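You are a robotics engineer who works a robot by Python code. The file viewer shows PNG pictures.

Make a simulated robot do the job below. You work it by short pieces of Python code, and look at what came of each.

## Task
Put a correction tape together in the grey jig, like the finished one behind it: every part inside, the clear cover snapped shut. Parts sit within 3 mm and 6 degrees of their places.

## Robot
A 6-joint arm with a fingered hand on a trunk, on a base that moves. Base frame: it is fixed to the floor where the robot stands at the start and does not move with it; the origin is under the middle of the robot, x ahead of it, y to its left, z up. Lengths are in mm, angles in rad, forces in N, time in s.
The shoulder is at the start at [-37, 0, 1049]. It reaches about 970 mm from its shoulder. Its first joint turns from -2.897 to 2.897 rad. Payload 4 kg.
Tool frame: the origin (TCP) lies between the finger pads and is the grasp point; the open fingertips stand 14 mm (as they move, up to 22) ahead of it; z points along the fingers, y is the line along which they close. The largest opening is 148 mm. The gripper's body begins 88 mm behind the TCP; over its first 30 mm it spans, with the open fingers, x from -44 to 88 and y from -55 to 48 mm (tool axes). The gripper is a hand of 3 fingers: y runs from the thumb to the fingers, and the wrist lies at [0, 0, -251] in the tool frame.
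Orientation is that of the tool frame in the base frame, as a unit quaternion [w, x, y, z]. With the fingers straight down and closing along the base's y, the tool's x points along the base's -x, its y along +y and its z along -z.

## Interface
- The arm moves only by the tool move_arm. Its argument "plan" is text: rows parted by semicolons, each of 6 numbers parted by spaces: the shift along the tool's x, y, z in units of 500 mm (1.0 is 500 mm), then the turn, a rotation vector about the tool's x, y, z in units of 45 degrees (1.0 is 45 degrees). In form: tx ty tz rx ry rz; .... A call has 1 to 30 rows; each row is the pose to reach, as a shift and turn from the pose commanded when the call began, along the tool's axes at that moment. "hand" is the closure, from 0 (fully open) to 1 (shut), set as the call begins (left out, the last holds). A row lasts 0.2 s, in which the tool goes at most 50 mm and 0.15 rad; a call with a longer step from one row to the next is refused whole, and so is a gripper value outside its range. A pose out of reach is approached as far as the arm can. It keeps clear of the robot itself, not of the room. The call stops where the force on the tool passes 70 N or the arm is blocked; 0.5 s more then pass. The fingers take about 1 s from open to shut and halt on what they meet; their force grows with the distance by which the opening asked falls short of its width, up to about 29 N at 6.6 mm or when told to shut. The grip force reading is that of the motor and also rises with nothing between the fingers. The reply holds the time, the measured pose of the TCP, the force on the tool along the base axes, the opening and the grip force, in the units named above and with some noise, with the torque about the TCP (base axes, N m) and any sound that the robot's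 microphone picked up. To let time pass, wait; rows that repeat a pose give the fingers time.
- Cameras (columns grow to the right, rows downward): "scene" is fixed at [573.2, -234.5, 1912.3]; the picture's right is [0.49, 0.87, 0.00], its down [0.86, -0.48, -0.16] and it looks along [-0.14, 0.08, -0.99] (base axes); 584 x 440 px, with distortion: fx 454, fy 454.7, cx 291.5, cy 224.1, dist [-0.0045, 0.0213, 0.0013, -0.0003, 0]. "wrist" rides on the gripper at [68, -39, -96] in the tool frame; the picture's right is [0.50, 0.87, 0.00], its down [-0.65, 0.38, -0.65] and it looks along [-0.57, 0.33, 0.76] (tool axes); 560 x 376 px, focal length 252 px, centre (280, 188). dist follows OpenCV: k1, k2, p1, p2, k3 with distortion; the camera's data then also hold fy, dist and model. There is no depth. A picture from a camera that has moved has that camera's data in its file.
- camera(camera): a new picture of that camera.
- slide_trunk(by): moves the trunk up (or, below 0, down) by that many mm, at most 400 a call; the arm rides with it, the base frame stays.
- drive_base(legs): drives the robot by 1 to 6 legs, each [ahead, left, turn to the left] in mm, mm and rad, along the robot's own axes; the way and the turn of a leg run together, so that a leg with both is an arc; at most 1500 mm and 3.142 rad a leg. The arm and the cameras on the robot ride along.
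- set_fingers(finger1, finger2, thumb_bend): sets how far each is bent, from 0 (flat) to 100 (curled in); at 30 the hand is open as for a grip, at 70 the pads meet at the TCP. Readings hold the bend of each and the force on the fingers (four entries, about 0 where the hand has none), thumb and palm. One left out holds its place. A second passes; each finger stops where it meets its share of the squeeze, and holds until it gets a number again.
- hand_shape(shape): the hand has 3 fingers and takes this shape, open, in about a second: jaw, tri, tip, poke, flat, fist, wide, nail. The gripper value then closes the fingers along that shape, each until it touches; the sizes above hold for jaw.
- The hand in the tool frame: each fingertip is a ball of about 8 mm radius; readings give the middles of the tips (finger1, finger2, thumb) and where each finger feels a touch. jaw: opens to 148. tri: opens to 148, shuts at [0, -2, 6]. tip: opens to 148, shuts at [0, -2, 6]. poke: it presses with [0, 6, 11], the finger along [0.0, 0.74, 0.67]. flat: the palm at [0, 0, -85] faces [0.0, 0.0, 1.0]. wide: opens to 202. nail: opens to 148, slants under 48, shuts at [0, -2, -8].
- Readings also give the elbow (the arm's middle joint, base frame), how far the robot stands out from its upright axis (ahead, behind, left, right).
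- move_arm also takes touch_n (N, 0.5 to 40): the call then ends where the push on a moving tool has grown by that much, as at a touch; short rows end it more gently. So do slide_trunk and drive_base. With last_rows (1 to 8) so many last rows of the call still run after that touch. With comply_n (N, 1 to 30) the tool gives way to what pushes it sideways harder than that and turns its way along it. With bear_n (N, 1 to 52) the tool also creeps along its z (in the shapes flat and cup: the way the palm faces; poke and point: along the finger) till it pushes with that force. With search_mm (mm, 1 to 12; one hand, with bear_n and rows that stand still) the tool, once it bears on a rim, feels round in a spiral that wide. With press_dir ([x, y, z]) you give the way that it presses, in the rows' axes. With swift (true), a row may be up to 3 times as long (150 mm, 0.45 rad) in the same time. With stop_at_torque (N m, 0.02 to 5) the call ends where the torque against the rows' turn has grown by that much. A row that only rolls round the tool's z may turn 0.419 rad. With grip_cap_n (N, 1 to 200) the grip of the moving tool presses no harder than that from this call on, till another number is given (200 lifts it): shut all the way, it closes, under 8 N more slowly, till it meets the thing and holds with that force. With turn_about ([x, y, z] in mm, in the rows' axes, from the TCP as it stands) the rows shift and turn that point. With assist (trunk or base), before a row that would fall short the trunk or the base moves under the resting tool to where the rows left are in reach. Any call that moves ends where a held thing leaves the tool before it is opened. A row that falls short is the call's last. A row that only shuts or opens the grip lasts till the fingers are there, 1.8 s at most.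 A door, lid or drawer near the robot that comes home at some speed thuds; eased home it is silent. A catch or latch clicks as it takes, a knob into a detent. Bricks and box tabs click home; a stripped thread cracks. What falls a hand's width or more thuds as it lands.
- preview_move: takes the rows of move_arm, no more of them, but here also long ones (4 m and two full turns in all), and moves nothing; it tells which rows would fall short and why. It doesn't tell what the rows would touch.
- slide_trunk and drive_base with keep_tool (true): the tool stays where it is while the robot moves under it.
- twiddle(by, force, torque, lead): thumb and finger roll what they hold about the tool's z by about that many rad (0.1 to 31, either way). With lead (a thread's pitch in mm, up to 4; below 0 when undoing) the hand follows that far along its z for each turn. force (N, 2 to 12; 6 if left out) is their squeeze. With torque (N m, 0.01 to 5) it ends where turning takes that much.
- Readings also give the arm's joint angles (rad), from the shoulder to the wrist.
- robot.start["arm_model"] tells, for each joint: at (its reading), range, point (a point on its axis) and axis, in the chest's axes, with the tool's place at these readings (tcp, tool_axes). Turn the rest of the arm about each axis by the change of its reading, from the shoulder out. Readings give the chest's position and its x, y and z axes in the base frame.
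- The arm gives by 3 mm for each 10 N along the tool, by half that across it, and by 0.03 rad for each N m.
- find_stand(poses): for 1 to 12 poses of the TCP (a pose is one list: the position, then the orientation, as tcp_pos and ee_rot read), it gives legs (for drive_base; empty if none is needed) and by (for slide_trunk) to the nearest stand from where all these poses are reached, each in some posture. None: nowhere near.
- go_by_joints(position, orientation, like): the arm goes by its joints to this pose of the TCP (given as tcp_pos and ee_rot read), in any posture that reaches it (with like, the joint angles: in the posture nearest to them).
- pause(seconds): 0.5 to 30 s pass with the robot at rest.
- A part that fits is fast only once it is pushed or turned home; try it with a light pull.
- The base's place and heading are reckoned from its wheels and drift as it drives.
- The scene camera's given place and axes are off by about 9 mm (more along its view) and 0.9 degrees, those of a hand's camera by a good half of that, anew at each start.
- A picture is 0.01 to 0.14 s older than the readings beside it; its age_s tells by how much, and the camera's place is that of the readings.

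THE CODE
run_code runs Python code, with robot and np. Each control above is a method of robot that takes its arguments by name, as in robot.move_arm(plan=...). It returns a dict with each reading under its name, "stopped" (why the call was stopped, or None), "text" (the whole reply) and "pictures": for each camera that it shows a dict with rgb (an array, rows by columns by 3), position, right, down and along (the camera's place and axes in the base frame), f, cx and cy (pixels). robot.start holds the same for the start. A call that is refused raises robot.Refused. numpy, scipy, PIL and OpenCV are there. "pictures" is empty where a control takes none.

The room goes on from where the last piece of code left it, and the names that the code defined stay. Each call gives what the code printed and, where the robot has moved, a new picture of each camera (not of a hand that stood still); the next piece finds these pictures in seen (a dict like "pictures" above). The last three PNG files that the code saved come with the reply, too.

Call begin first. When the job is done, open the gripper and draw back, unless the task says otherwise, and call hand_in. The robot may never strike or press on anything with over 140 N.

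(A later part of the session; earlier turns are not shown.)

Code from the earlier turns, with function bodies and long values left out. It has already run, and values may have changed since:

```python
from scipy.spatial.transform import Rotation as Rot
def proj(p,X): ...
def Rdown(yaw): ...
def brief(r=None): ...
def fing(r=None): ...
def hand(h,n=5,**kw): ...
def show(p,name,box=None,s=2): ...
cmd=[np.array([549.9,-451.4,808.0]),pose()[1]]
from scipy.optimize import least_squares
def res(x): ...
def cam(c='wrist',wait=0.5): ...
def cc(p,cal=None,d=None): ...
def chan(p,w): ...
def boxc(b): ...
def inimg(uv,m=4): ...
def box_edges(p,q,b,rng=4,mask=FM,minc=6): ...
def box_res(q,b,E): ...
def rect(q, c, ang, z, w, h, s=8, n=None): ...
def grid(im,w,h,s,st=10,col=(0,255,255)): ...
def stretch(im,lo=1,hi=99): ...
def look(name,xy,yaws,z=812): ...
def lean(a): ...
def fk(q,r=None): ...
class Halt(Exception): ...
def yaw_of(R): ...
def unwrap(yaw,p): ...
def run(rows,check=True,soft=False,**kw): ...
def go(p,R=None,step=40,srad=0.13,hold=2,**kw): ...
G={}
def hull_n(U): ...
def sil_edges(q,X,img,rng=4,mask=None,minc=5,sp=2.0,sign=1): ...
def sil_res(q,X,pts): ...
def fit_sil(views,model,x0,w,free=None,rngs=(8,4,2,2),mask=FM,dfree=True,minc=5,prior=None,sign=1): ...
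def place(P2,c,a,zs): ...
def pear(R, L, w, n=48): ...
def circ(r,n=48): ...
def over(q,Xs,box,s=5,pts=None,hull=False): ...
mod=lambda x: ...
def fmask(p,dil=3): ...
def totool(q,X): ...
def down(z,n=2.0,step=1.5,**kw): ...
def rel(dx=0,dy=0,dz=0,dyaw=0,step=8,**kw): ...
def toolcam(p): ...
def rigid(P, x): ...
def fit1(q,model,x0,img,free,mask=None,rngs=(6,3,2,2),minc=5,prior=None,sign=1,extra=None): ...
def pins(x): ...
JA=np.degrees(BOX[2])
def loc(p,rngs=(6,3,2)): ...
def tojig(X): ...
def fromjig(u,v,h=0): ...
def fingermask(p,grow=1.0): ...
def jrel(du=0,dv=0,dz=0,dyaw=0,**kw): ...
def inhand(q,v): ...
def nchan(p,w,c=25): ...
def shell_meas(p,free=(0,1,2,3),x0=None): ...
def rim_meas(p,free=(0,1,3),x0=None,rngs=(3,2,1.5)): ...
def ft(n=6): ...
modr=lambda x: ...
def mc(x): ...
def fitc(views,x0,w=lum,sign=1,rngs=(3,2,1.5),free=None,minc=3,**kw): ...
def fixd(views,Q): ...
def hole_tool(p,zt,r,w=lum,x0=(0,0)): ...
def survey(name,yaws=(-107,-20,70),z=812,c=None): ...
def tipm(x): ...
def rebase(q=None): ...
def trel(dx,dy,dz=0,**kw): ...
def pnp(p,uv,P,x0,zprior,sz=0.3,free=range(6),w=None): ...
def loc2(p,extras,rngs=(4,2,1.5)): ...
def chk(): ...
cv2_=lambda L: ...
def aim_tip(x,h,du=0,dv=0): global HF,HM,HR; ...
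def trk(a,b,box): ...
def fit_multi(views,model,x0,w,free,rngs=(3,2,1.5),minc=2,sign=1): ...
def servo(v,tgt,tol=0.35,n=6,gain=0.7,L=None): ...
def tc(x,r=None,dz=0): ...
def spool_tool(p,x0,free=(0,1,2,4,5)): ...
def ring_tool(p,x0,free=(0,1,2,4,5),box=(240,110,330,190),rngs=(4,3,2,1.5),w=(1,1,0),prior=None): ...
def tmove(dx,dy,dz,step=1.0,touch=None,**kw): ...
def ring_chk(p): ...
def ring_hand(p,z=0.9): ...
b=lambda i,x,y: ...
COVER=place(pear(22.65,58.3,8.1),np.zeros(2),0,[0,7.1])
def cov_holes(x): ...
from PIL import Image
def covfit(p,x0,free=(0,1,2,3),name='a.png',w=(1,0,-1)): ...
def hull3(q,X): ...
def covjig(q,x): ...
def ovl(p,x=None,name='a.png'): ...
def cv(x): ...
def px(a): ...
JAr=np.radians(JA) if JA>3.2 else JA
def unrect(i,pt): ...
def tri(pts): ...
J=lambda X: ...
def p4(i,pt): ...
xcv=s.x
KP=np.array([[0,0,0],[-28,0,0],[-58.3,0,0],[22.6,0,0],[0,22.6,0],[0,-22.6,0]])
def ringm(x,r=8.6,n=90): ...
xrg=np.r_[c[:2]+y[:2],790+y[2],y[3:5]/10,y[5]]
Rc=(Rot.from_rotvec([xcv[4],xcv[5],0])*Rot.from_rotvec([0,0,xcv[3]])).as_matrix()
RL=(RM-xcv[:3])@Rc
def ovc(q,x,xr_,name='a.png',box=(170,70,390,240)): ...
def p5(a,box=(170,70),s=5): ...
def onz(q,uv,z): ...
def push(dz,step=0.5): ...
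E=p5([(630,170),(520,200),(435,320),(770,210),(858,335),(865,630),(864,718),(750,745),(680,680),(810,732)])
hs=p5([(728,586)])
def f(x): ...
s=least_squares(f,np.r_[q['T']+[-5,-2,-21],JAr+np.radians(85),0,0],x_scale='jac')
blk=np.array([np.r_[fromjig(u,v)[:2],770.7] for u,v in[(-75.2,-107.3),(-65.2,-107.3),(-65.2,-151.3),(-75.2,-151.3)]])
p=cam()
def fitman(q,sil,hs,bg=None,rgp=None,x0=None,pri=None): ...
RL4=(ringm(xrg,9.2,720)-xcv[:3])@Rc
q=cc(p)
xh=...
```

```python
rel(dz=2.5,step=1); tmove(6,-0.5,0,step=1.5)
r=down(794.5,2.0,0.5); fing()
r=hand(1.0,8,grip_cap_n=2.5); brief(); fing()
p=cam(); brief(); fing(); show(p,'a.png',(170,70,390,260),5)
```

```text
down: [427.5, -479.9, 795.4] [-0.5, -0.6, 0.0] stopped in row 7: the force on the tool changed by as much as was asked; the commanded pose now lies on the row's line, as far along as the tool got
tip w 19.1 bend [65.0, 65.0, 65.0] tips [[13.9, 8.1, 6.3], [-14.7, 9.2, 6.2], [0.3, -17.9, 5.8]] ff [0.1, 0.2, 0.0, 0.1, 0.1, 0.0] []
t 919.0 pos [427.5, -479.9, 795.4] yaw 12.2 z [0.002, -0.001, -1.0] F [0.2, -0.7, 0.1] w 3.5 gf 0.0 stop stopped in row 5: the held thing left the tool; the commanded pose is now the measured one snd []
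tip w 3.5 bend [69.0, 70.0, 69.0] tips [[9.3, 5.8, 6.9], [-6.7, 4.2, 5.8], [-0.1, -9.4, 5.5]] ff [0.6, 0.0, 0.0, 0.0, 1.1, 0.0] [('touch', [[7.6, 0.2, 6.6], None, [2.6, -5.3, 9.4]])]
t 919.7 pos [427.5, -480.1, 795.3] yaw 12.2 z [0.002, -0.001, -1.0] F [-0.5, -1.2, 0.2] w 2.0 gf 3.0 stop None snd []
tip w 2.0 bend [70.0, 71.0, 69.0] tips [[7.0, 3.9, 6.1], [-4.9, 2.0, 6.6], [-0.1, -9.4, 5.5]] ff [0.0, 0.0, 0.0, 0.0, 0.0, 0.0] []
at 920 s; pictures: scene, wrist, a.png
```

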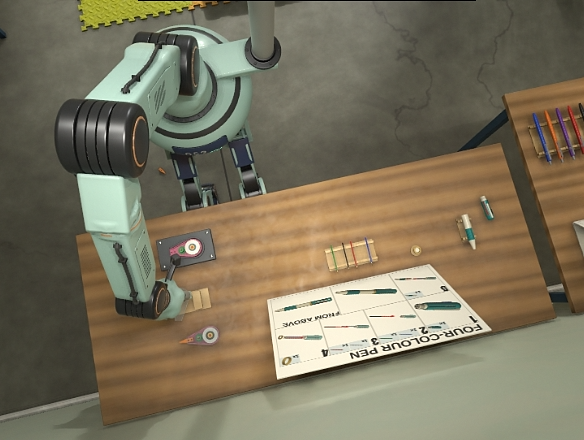

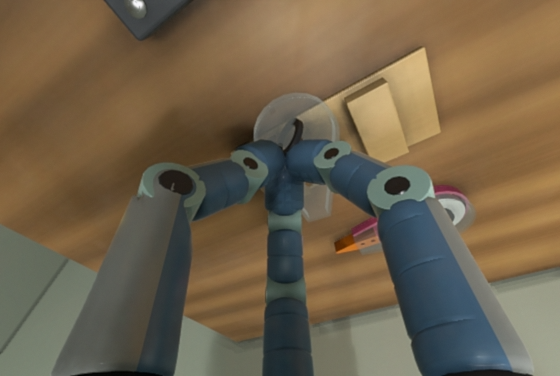

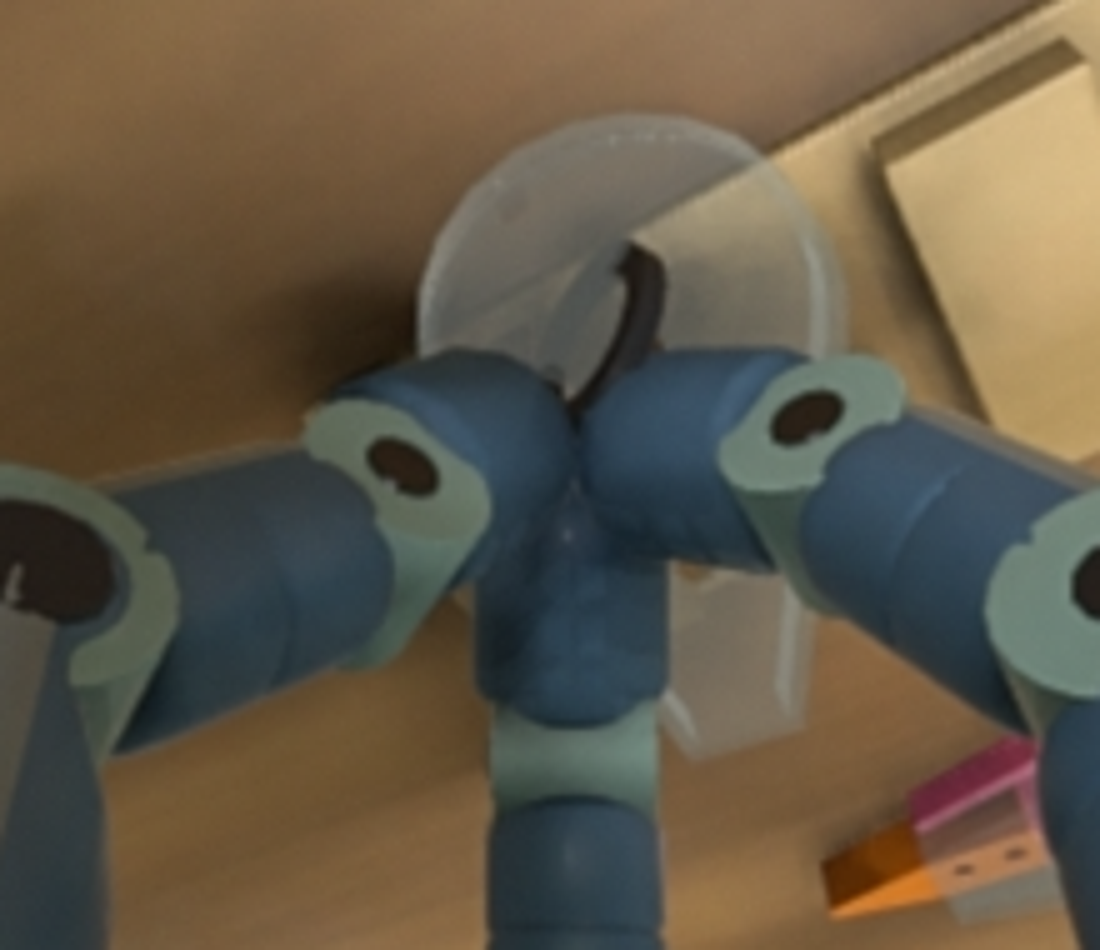

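```python
hand(0.87,6); rel(dz=25,step=3)
def look(name,c,yaws=(12,80,-60),z=822,h=0.45):
    hand(h,6); G[name]=[]
    for y in yaws:
        go([c[0],c[1],z],y); p=cam(); G[name].append(p)
    return [cc(p) for p in G[name]]
c=fromjig(-55,-115); Q=look('c2',c)
ims=[over(q,[blk],(170,30,390,230),4) for q in Q]
Image.fromarray(np.vstack([np.hstack(ims[:2]),np.hstack([ims[2],ims[2]*0])])).save('a.png')
```

```text
at 935 s; pictures: scene, wrist, a.png
```

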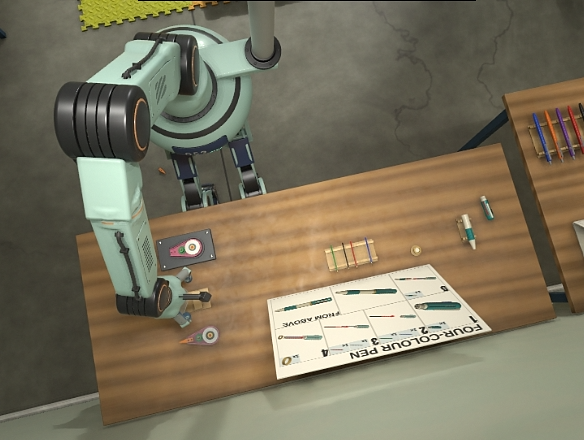

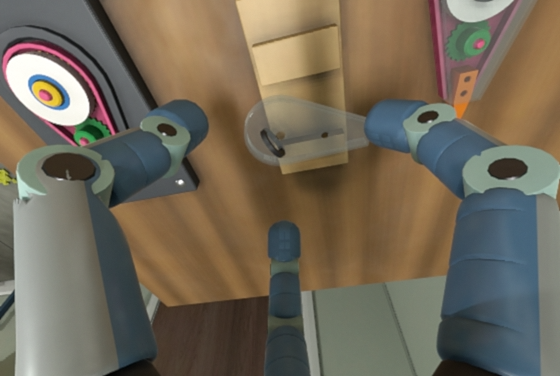

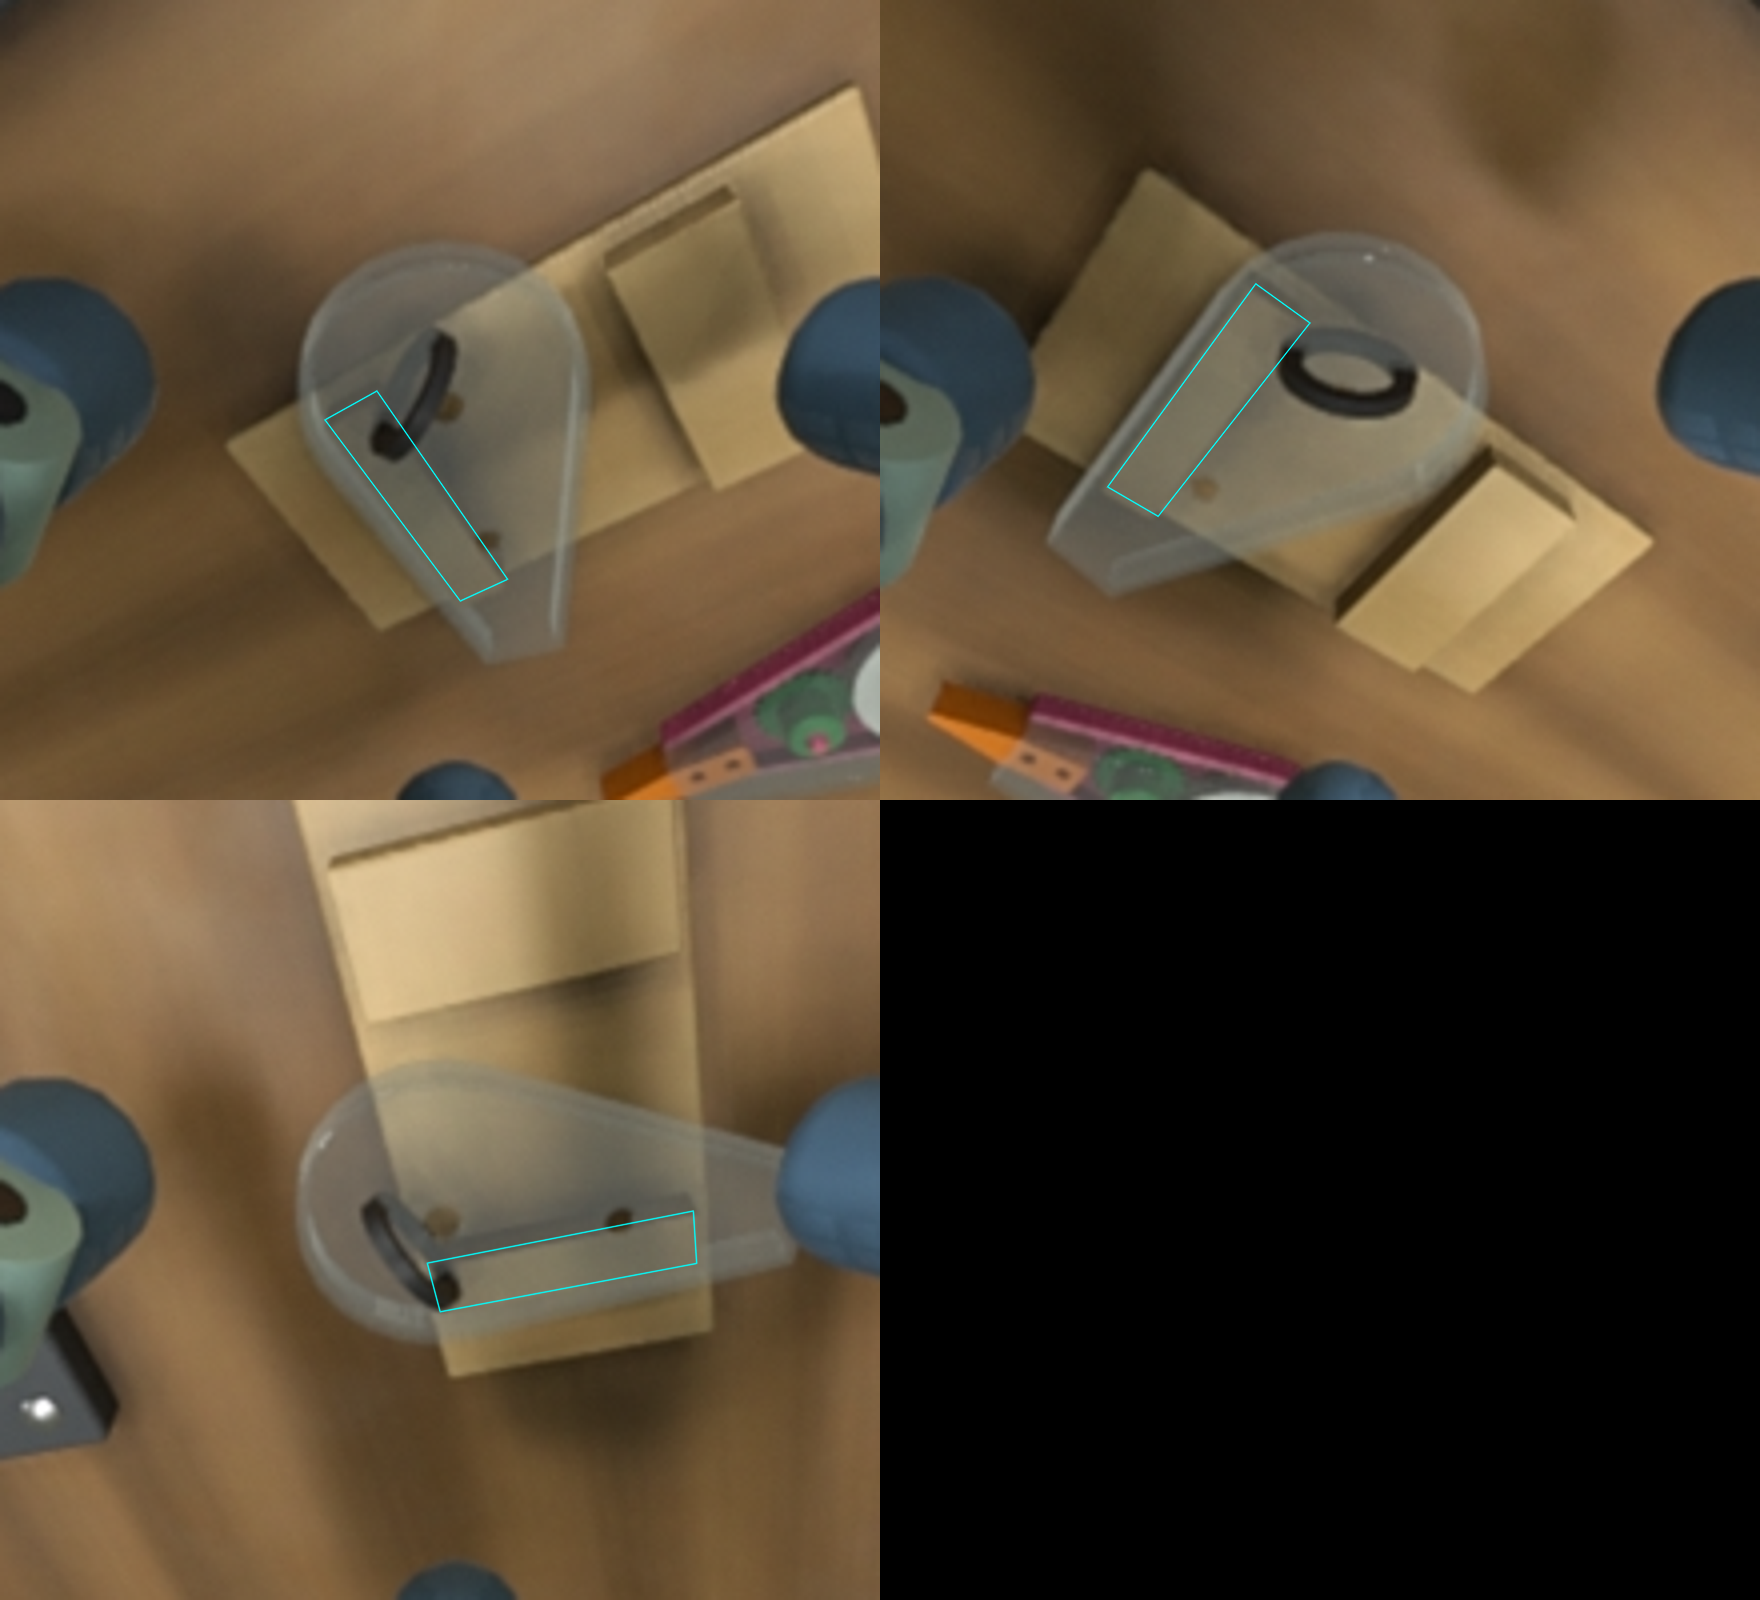

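```python
def p4(i,pt): return np.array([(pt[0]-880*(i%2))/4+170-0.5,(pt[1]-800*(i//2))/4+30-0.5])
def fitboth(Q,sil,sm,bg,rp,x0,xr0=None):
    n=len(Q)
    def cams(y): return [dict(q,position=q['position']+y[3*i:3*i+3]) for i,q in enumerate(Q)]
    def f(y):
        x=y[:6]; QQ=cams(y[11:]); X=rigid(COVER,x); H=rigid(np.array([[-28,0,6.5],[0,0,6.5]]),x); out=[]
        Rr=ringl(y[6:11],720); RW=rigid(Rr,x)
        for i,q in enumerate(QQ):
            if i in sil: out.append(sil_res(q,X,np.array([p4(i,a) for a in sil[i]])))
            h=proj(q,H)
            if i in sm: out.append((h[0]-p4(i,sm[i]))*2)
            if i in bg: out.append((h[1]-p4(i,bg[i]))*2)
            if i in rp: U=proj(q,RW); out.append([np.min(np.linalg.norm(U-p4(i,a),axis=1)) for a in rp[i]])
        return np.concatenate(out+[y[11:]/0.7])
    y0=np.r_[x0,xr0,np.zeros(3*n)]
    s=least_squares(f,y0,x_scale=[1,1,1,.02,.02,.02,1,1,1,.1,.1]+[1]*(3*n),diff_step=None,jac='3-point',loss='soft_l1')
    y=s.x; x=y[:6]; print('cost %.2f'%s.cost,np.degrees(x[3:])-[JA,0,0],[J(v).tolist() for v in rigid(KP,x)],'ring in cover',y[6:9],np.degrees(y[9:11]),'cam d',y[11:])
    return x,y[6:11],cams(y[11:])
def ringl(z,n=90,r=9.2):
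    # centre(3), azimuth of normal, elevation of normal
    nrm=np.array([np.cos(z[3])*np.cos(z[4]),np.sin(z[3])*np.cos(z[4]),np.sin(z[4])]); a=np.array([-np.sin(z[3]),np.cos(z[3]),0]); b=np.cross(nrm,a); c=circ(r,n)
    return z[:3]+np.outer(c[:,0],a)+np.outer(c[:,1],b)
sil={0:[(440,241),(340,280),(300,380),(540,275),(590,380),(575,560),(563,648),(488,665),(400,550),(330,455)],
     1:[(1345,232),(1250,265),(1140,405),(1047,542),(1112,600),(1280,555),(1440,497),(1488,400),(1450,280)],
     2:[(440,1058),(330,1110),(297,1200),(340,1310),(430,1344),(600,1307),(790,1262),(620,1105),(770,1147)]}
rp={0:[(444,345),(438,385),(415,425),(395,452),(382,440)],1:[(1291,362),(1305,392),(1360,408),(1400,398),(1408,378),(1380,345),(1335,334),(1300,343)],2:[(375,1207),(380,1245),(410,1280),(442,1298),(450,1285)]}
c=fromjig(-58,-108)
xcv,zr,Q2=fitboth(Q,sil,{0:(488,540),1:(1206,489),2:(620,1220)},{0:(449,406),2:(441,1222)},rp,np.r_[c[:2],766,JAr+np.radians(78),0,0],np.r_[4.55,3.84,8.57,np.radians(42.6),0])
ims=[over(q,cov_holes(xcv)+[rigid(COVER[:50],xcv),rigid(COVER[50:],xcv),rigid(ringl(zr),xcv)],(170,30,390,230),4) for q in Q2]
Image.fromarray(np.vstack([np.hstack(ims[:2]),np.hstack([ims[2],ims[2]*0])])).save('a.png')
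```

```text
cost 9.94 [74.82  4.95  2.25] [[-54.8, -111.9, 770.4], [-62.1, -138.8, 768.2], [-69.9, -168.0, 765.8], [-48.9, -90.1, 772.2], [-76.6, -105.9, 769.2], [-33.0, -117.8, 771.6]] ring in cover [4.97 4.16 8.92] [44.43  5.65] cam d [-0.12  0.08  0.19  0.1   0.27 -0.11  0.02 -0.38 -0.07]
at 935 s; pictures: a.png
```

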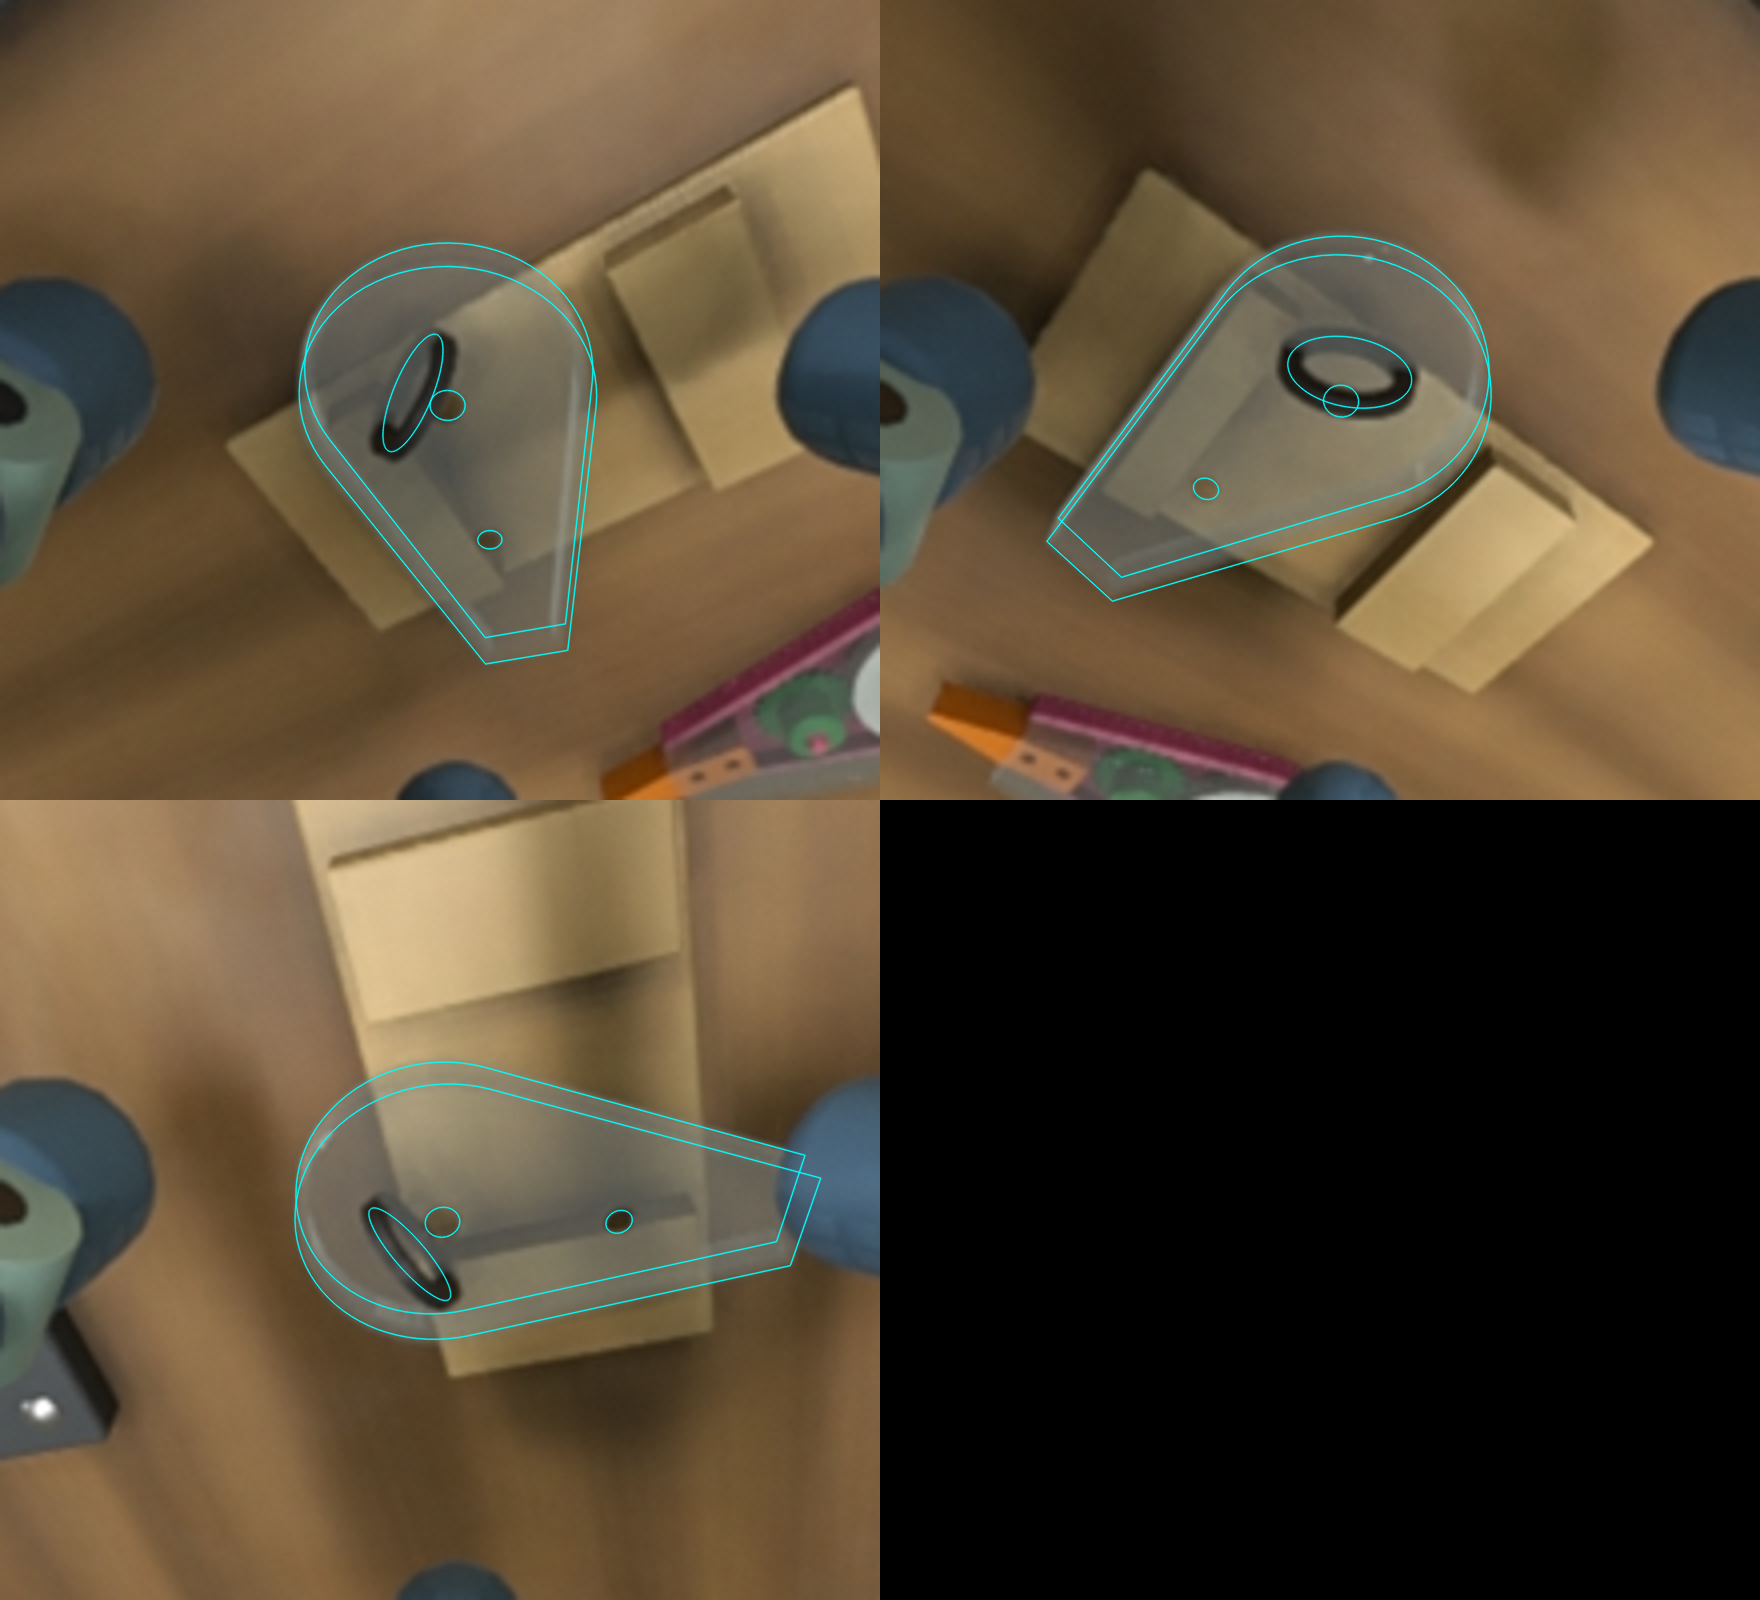

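```python
def trip(QQ,pts):
    A=np.zeros((3,3)); b=np.zeros(3)
    for i,pt in pts.items():
        q=QQ[i]; uv=p4(i,pt); d=q['along']+(uv[0]-q['cx'])/q['f']*q['right']+(uv[1]-q['cy'])/q['f']*q['down']; d/=np.linalg.norm(d); M=np.eye(3)-np.outer(d,d); A+=M; b+=M@q['position']
    return np.linalg.solve(A,b)
for n,pts in dict(base_near_left={0:(226,445),1:(1145,170),2:(450,1377)},base_far_left={0:(381,630),2:(712,1328)},base_near_right={0:(856,87),1:(1653,541)},
   wide_near_left={0:(609,272),1:(1494,466),2:(369,1023)},wide_far_left={0:(716,490),1:(1337,628),2:(678,951)},wide_near_right={0:(738,205),1:(1575,521),2:(330,868)},
   wide_foot={0:(605,252),1:(1489,446)},nar_far_right={0:(506,581),1:(1152,516),2:(696,1214)}).items(): print(n,J(trip(Q2,pts)))
```

```text
base_near_left [ -95.4 -105.4  763.7]
base_far_left [ -95.2 -154.8  763.5]
base_near_right [  13.7 -105.2  764. ]
wide_near_left [ -25.5 -108.4  771.4]
wide_far_left [ -25.2 -151.5  772.4]
wide_near_right [  -5.9 -108.6  770.8]
wide_foot [ -25.2 -108.5  764.3]
nar_far_right [ -65.8 -151.7  770.9]
at 935 s; pictures: none, as the robot has not moved
```

```python
def Rof(x): return (Rot.from_rotvec([x[4],x[5],0])*Rot.from_rotvec([0,0,x[3]])).as_matrix()
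def ringgrip(x,zr):
    Rc=Rof(x); nc=Rc[:,2]; yt=Rc@np.array([np.cos(zr[3]),np.sin(zr[3]),0])
    if yt[0]<0: yt=-yt
    Rg=np.c_[np.cross(yt,-nc),yt,-nc]; Pg=x[:3]+Rc@np.array([zr[0],zr[1],7.1+15.6])+1.8*yt
    return Pg,Rg,nc
Pg,Rg,nc=ringgrip(xcv,zr); print(Pg,yaw_of(Rg))
go(Pg+nc*25,Rg); hand(0.85,8,grip_cap_n=2.5); fing()
p=cam(); rebase(cc(p)); go(Pg+nc*3.5,Rg,step=3); p=cam(); q=cc(p); print((Pg-q['T'])@Rg); brief(); fing()
def ovr(q,x,zr,name='a.png',box=(170,70,390,260)):
    Image.fromarray(over(q,cov_holes(x)+[rigid(COVER[:50],x),rigid(COVER[50:],x),rigid(ringl(zr),x),blk],box,5)).save(name)
ovr(q,xcv,zr)
```

```text
[ 423.01 -471.81  793.15] 12.45001133078721
tip w 22.1 bend [64.0, 64.0, 64.0] tips [[16.9, 10.1, 6.0], [-16.5, 8.9, 5.6], [0.4, -18.6, 5.7]] ff [0.0, 0.0, 0.0, 0.0, 0.1, 0.0] []
[-0.72 -0.28  5.09]
t 943.1 pos [423.4, -471.1, 798.8] yaw 12.2 z [-0.035, 0.09, -0.995] F [-0.6, -0.2, 0.0] w 22.1 gf 0.0 stop None snd []
tip w 22.1 bend [64.0, 64.0, 64.0] tips [[16.9, 10.1, 6.0], [-16.5, 8.9, 5.6], [0.4, -18.6, 5.7]] ff [0.1, 0.1, 0.0, 0.0, 0.0, 0.1] []
at 943 s; pictures: scene, wrist, a.png
```

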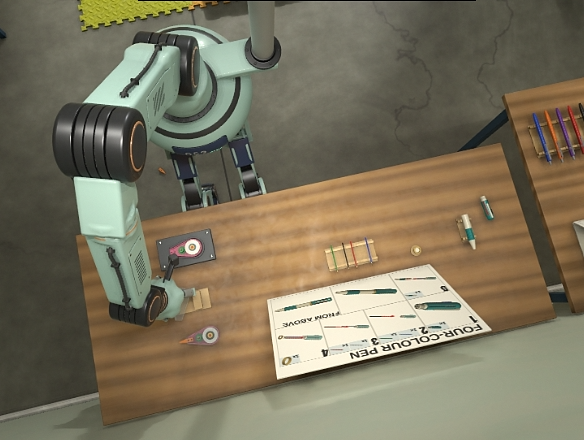

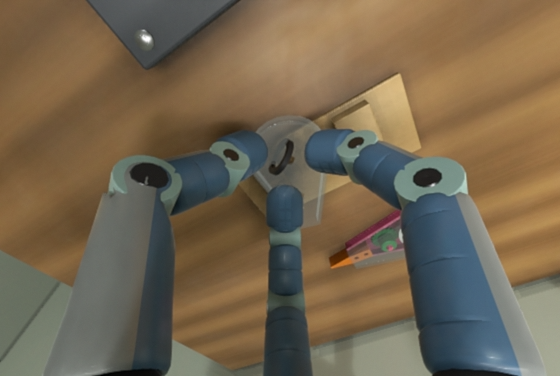

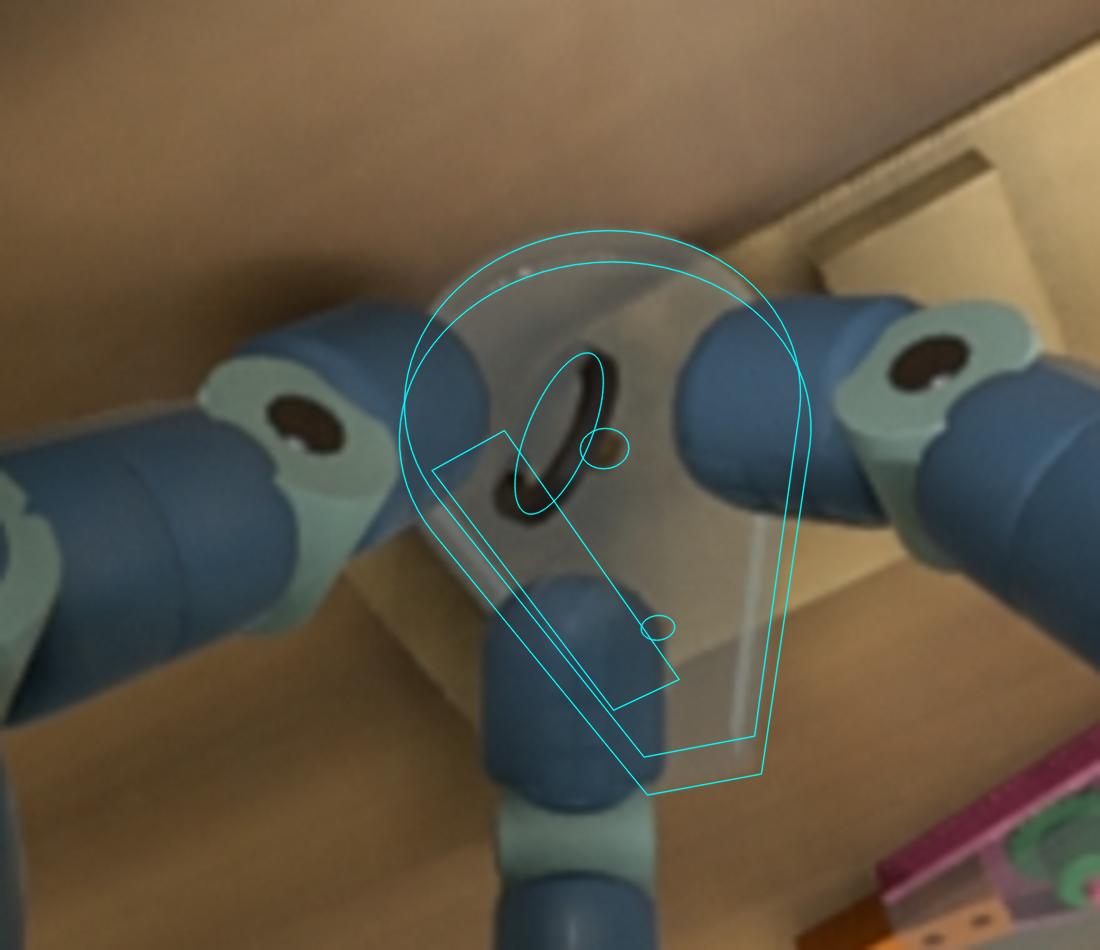

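```python
r=tmove(-0.7,-0.3,4.5,step=0.7,touch=2.5); p=cam(); q=cc(p); print((Pg-q['T'])@Rg); fing()
r=hand(1.0,8); brief(); fing()
p=cam(); q=cc(p); brief(); fing(); ovr(q,xcv,zr)
```

```text
[-0.33  0.66  0.1 ]
tip w 22.2 bend [64.0, 64.0, 64.0] tips [[16.9, 10.1, 6.0], [-16.7, 8.9, 5.6], [0.4, -18.6, 5.7]] ff [0.0, 0.5, 0.0, 0.1, 0.1, 0.0] [('touch', [None, [-17.4, 3.6, 14.7], None])]
t 947.2 pos [423.2, -471.1, 792.5] yaw 12.2 z [-0.035, 0.09, -0.995] F [0.4, -0.3, 0.8] w 4.6 gf 2.3 stop None snd []
tip w 4.6 bend [69.0, 69.0, 69.0] tips [[8.2, 5.7, 6.1], [-9.5, 5.0, 4.6], [0.1, -9.6, 6.3]] ff [1.9, 1.6, 0.0, 0.1, 2.9, 0.0] [('touch', [[8.2, -1.3, 6.5], [-6.9, -1.1, 7.1], [0.0, -3.8, 5.8]])]
t 947.7 pos [423.2, -471.1, 792.6] yaw 12.2 z [-0.035, 0.09, -0.995] F [0.6, 0.8, 0.5] w 4.8 gf 2.2 stop None snd []
tip w 4.8 bend [69.0, 69.0, 69.0] tips [[7.7, 6.1, 4.8], [-9.5, 5.0, 4.6], [0.1, -9.6, 6.3]] ff [2.0, 1.6, 0.0, 0.0, 2.9, 0.0] [('touch', [[7.9, -1.3, 7.2], [-6.9, -0.5, 6.0], [-0.5, -3.5, 6.3]])]
at 948 s; pictures: scene, wrist, a.png
```

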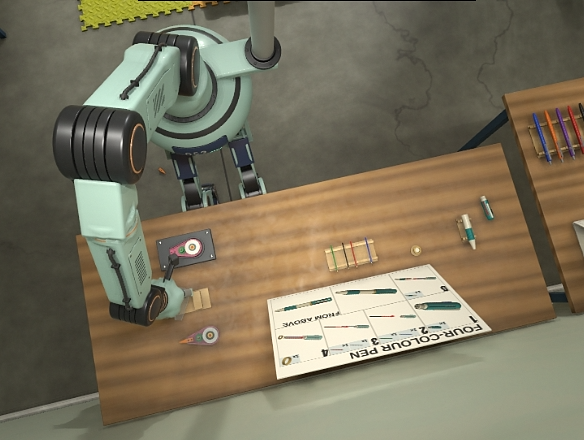

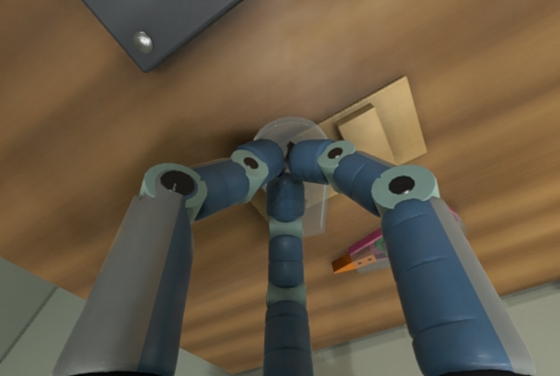

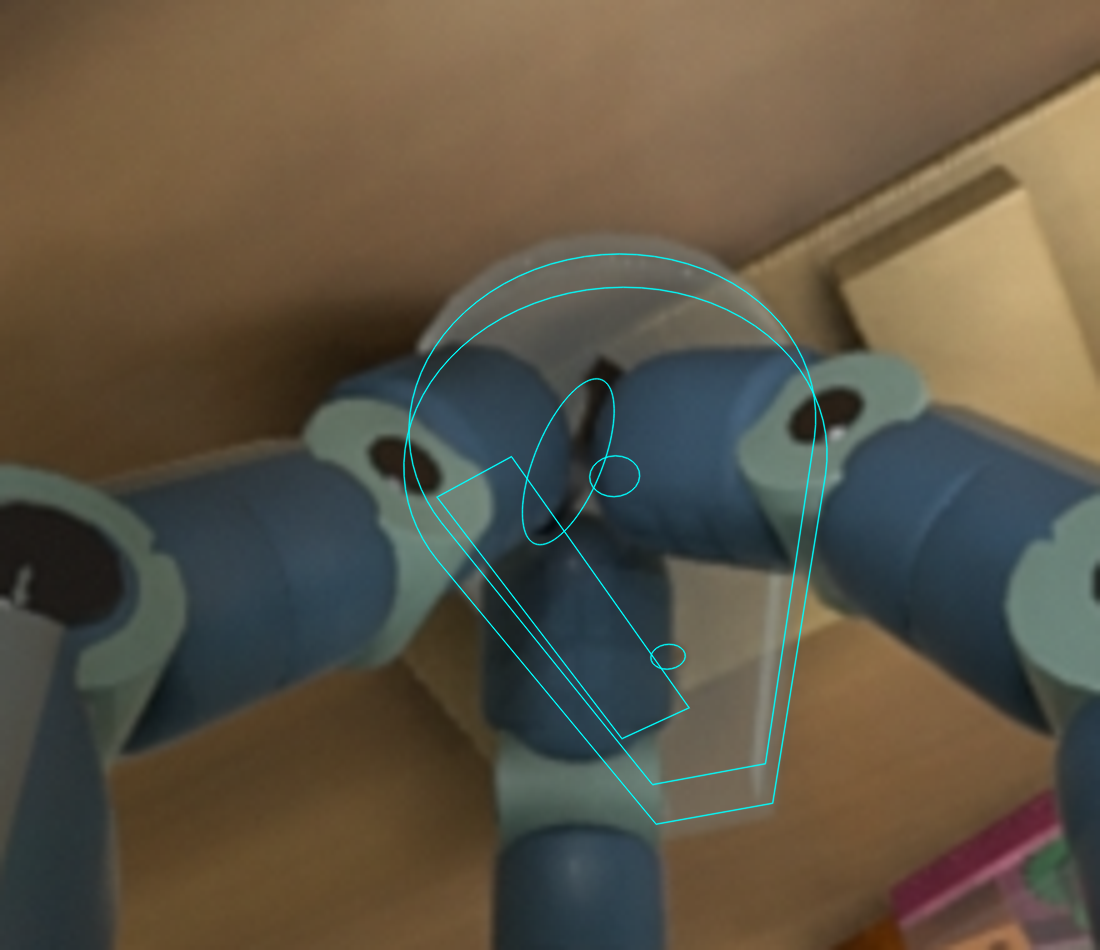

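```python
off=q['T']-cmd[0]; print('T-cmd',off)
rel(dz=9,step=1.0); fing()
tb=fromjig(-70.3,-114.5); Rn=Rdown(18.5)
Tb=np.r_[tb[:2],0]-Rn@np.array([0.4,-2.3,0]); Tb[2]=801
go(Tb-off*[1,1,0],Rn,step=2,srad=0.015)
p=cam(); q=cc(p); brief(); fing(); print('ring bottom',J(q['T']+q['Rt']@np.array([0.4,-2.3,24.3])))
Image.fromarray(over(q,[blk],(170,70,390,260),5)).save('a.png')
```

```text
T-cmd [-0.43  0.95  1.14]
tip w 4.8 bend [69.0, 69.0, 69.0] tips [[8.5, 5.0, 5.0], [-9.5, 5.0, 4.6], [0.1, -9.6, 6.3]] ff [1.4, 1.6, 0.0, 0.0, 2.9, 0.0] [('touch', [[6.8, -1.4, 7.2], [-6.3, -1.2, 5.4], [0.4, -3.9, 7.3]])]
t 953.0 pos [428.3, -484.8, 801.3] yaw 18.6 z [0.002, 0.003, -1.0] F [-0.6, 0.5, 0.6] w 4.8 gf 2.3 stop None snd []
tip w 4.8 bend [69.0, 69.0, 69.0] tips [[8.5, 5.0, 5.0], [-9.5, 5.0, 4.6], [0.1, -9.6, 6.3]] ff [1.4, 1.7, 0.0, 0.0, 2.9, 0.0] [('touch', [[6.8, -0.7, 7.3], [-6.6, -1.0, 5.7], [0.5, -3.5, 7.7]])]
ring bottom [ -69.9 -116.   776.8]
at 953 s; pictures: scene, wrist, a.png
```

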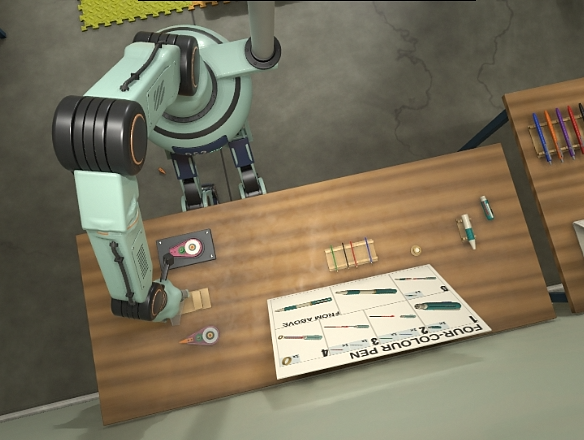

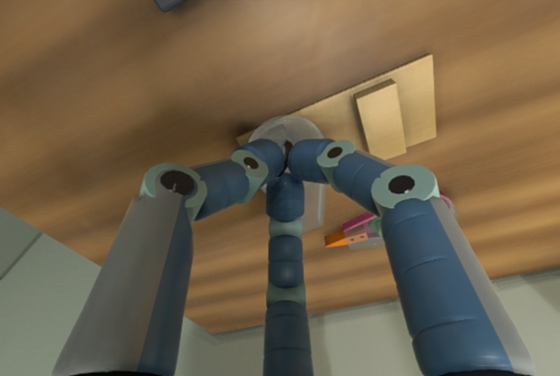

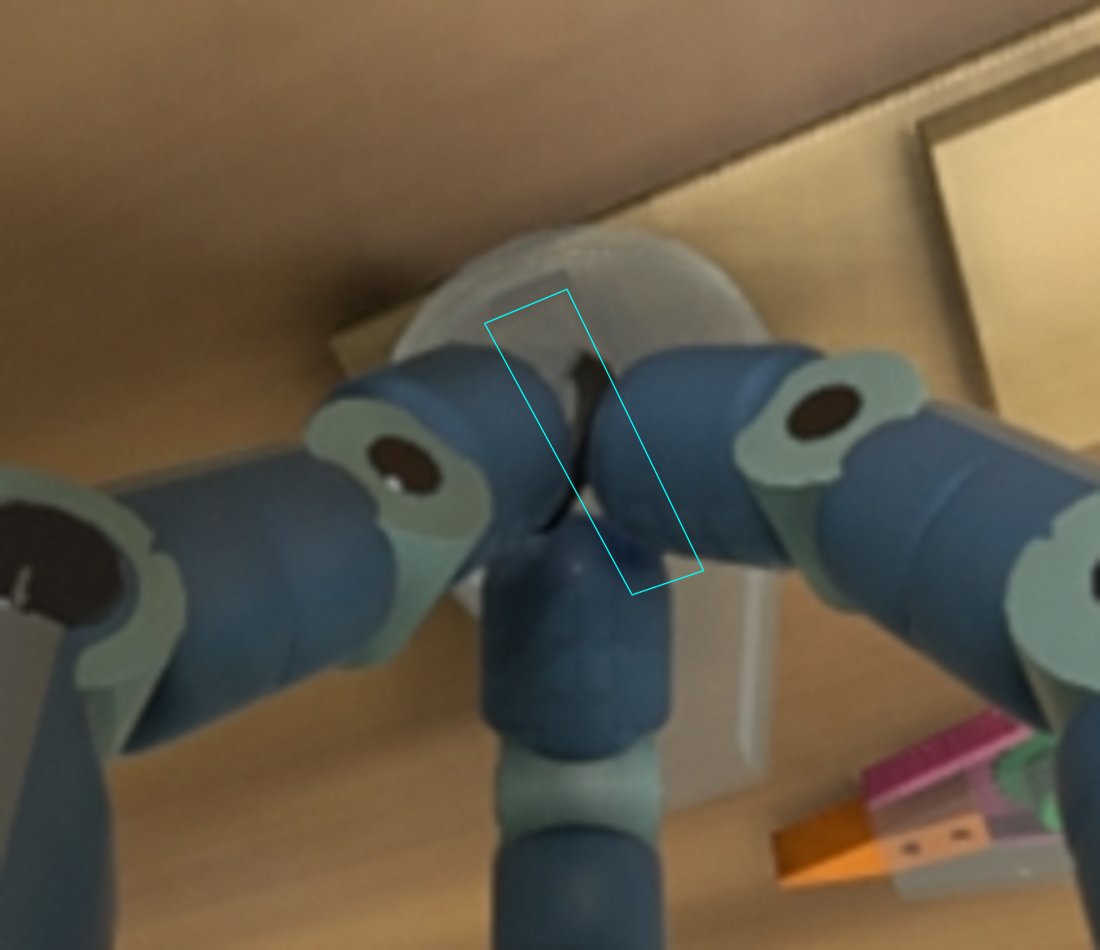

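```python
jrel(0.3,1.0,0)
for dz in (4,2,1.5,1.5,1.5):
    r=push(dz)
    if r['stopped']: break
p=cam(); q=cc(p); brief(); fing(); Image.fromarray(over(q,[blk],(170,70,390,260),5)).save('a.png')
```

```text
cmd z 797.0 [426.5, -485.0, 798.5] [-0.04, 0.15, -0.1] [1.5, 1.6, 0.0, 0.0, 3.1, 0.1] [[8.5, 5.0, 5.0], [-9.5, 5.0, 4.6], [0.1, -9.6, 6.3]] []
cmd z 795.0 [426.2, -485.5, 796.6] [-0.41, -0.12, 1.47] [1.7, 1.7, 0.0, 0.1, 3.7, 0.0] [[8.5, 5.0, 5.0], [-9.5, 5.0, 4.6], [0.1, -9.6, 6.3]] []
cmd z 793.5 [428.7, -483.2, 795.3] [0.23, -0.81, 2.93] [1.6, 2.1, 0.0, 0.1, 5.5, 0.1] [[8.5, 5.0, 5.0], [-9.5, 5.0, 4.6], [0.1, -9.6, 6.3]] []
cmd z 792.0 [428.4, -483.4, 794.9] [-0.71, -0.79, 4.32] [1.6, 2.2, 0.0, 0.0, 8.0, 0.0] [[8.5, 5.0, 5.0], [-9.5, 5.0, 4.6], [0.1, -9.6, 6.3]] []
cmd z 790.5 [426.0, -483.6, 793.4] [-1.11, -1.97, 8.24] [2.3, 2.8, 0.0, 0.0, 11.0, 0.0] [[8.5, 5.0, 5.0], [-9.5, 5.0, 4.6], [0.1, -9.6, 6.3]] []
t 961.9 pos [426.0, -483.6, 793.4] yaw 18.6 z [0.0, 0.0, -1.0] F [-0.8, -1.6, 7.7] w 5.4 gf 3.0 stop None snd []
tip w 5.4 bend [70.0, 69.0, 69.0] tips [[8.5, 5.0, 5.0], [-9.5, 5.0, 4.6], [0.1, -9.6, 6.3]] ff [2.3, 2.8, 0.1, 0.0, 11.1, 0.0] [('touch', [[6.9, 0.7, 7.0], [-6.4, 1.2, 7.7], [0.2, -7.6, 10.1]])]
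at 962 s; pictures: scene, wrist, a.png
```

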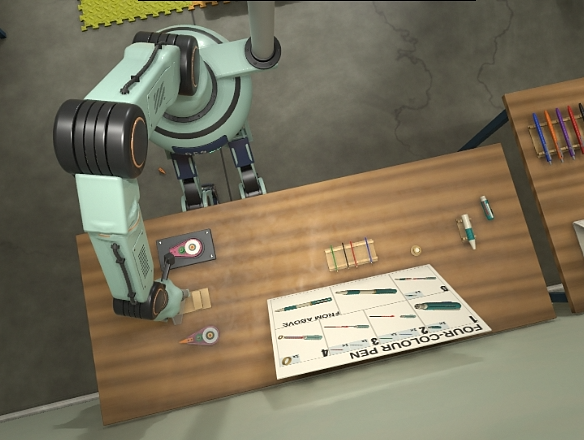

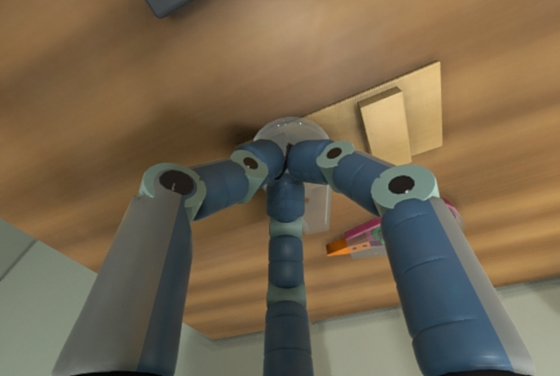

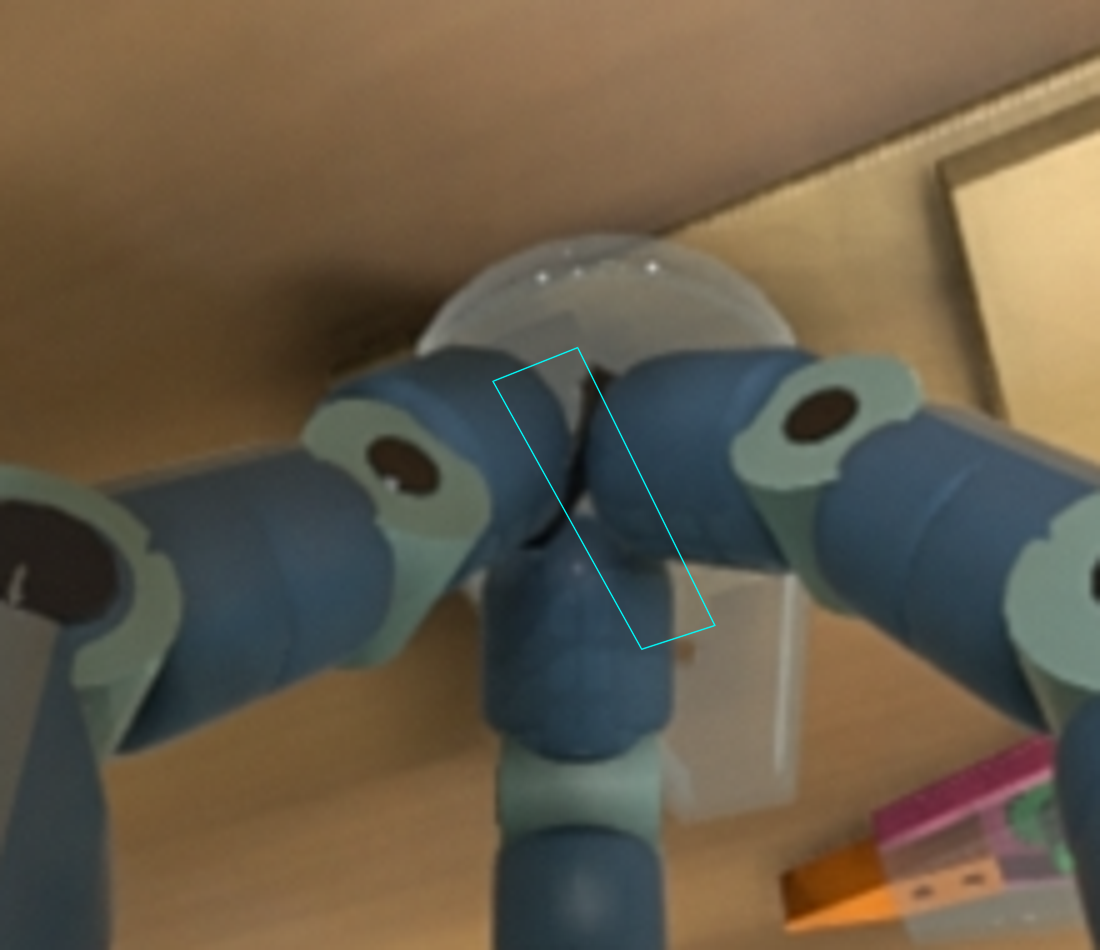

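```python
for i in range(5):
    r=push(1.5)
    if r['stopped'] or r['mean force'][2]>21: break
p=cam(); q=cc(p); brief(); fing(); Image.fromarray(over(q,[blk],(170,70,390,260),5)).save('a.png')
```

```text
cmd z 789.0 [426.0, -483.7, 793.2] [-1.33, -1.33, 13.14] [3.7, 3.9, 0.0, 0.0, 13.9, 0.0] [[8.5, 5.0, 5.0], [-8.3, 5.3, 5.8], [0.1, -9.6, 6.3]] []
cmd z 787.5 [425.7, -483.9, 793.0] [-1.06, 0.37, 15.75] [5.2, 4.9, 0.0, 0.0, 13.8, 0.1] [[8.5, 5.0, 5.0], [-8.3, 5.3, 5.8], [0.1, -9.6, 6.3]] []
cmd z 786.0 [427.1, -484.7, 794.2] [-1.34, 0.1, 18.32] [6.7, 5.3, 0.1, 0.1, 15.3, 0.0] [[6.8, 4.3, 5.6], [-8.0, 6.3, 5.0], [-0.4, -8.8, 4.8]] []
cmd z 784.5 [426.8, -484.8, 794.0] [-1.78, -0.41, 23.27] [7.6, 7.6, 0.0, 0.0, 18.2, 0.0] [[6.8, 6.0, 3.9], [-8.0, 6.2, 3.6], [-0.4, -8.8, 4.8]] []
t 967.6 pos [426.8, -484.8, 794.0] yaw 18.5 z [0.004, -0.001, -1.0] F [-1.9, -0.7, 23.5] w 6.8 gf 2.8 stop None snd []
tip w 6.8 bend [70.0, 70.0, 68.0] tips [[6.8, 6.0, 3.9], [-8.0, 6.2, 3.6], [-0.4, -8.8, 4.8]] ff [7.6, 7.6, 0.0, 0.1, 18.2, 0.0] [('touch', [[4.7, 4.2, 9.6], [-4.9, 4.9, 9.6], [0.6, -7.4, 11.5]])]
at 968 s; pictures: scene, wrist, a.png
```

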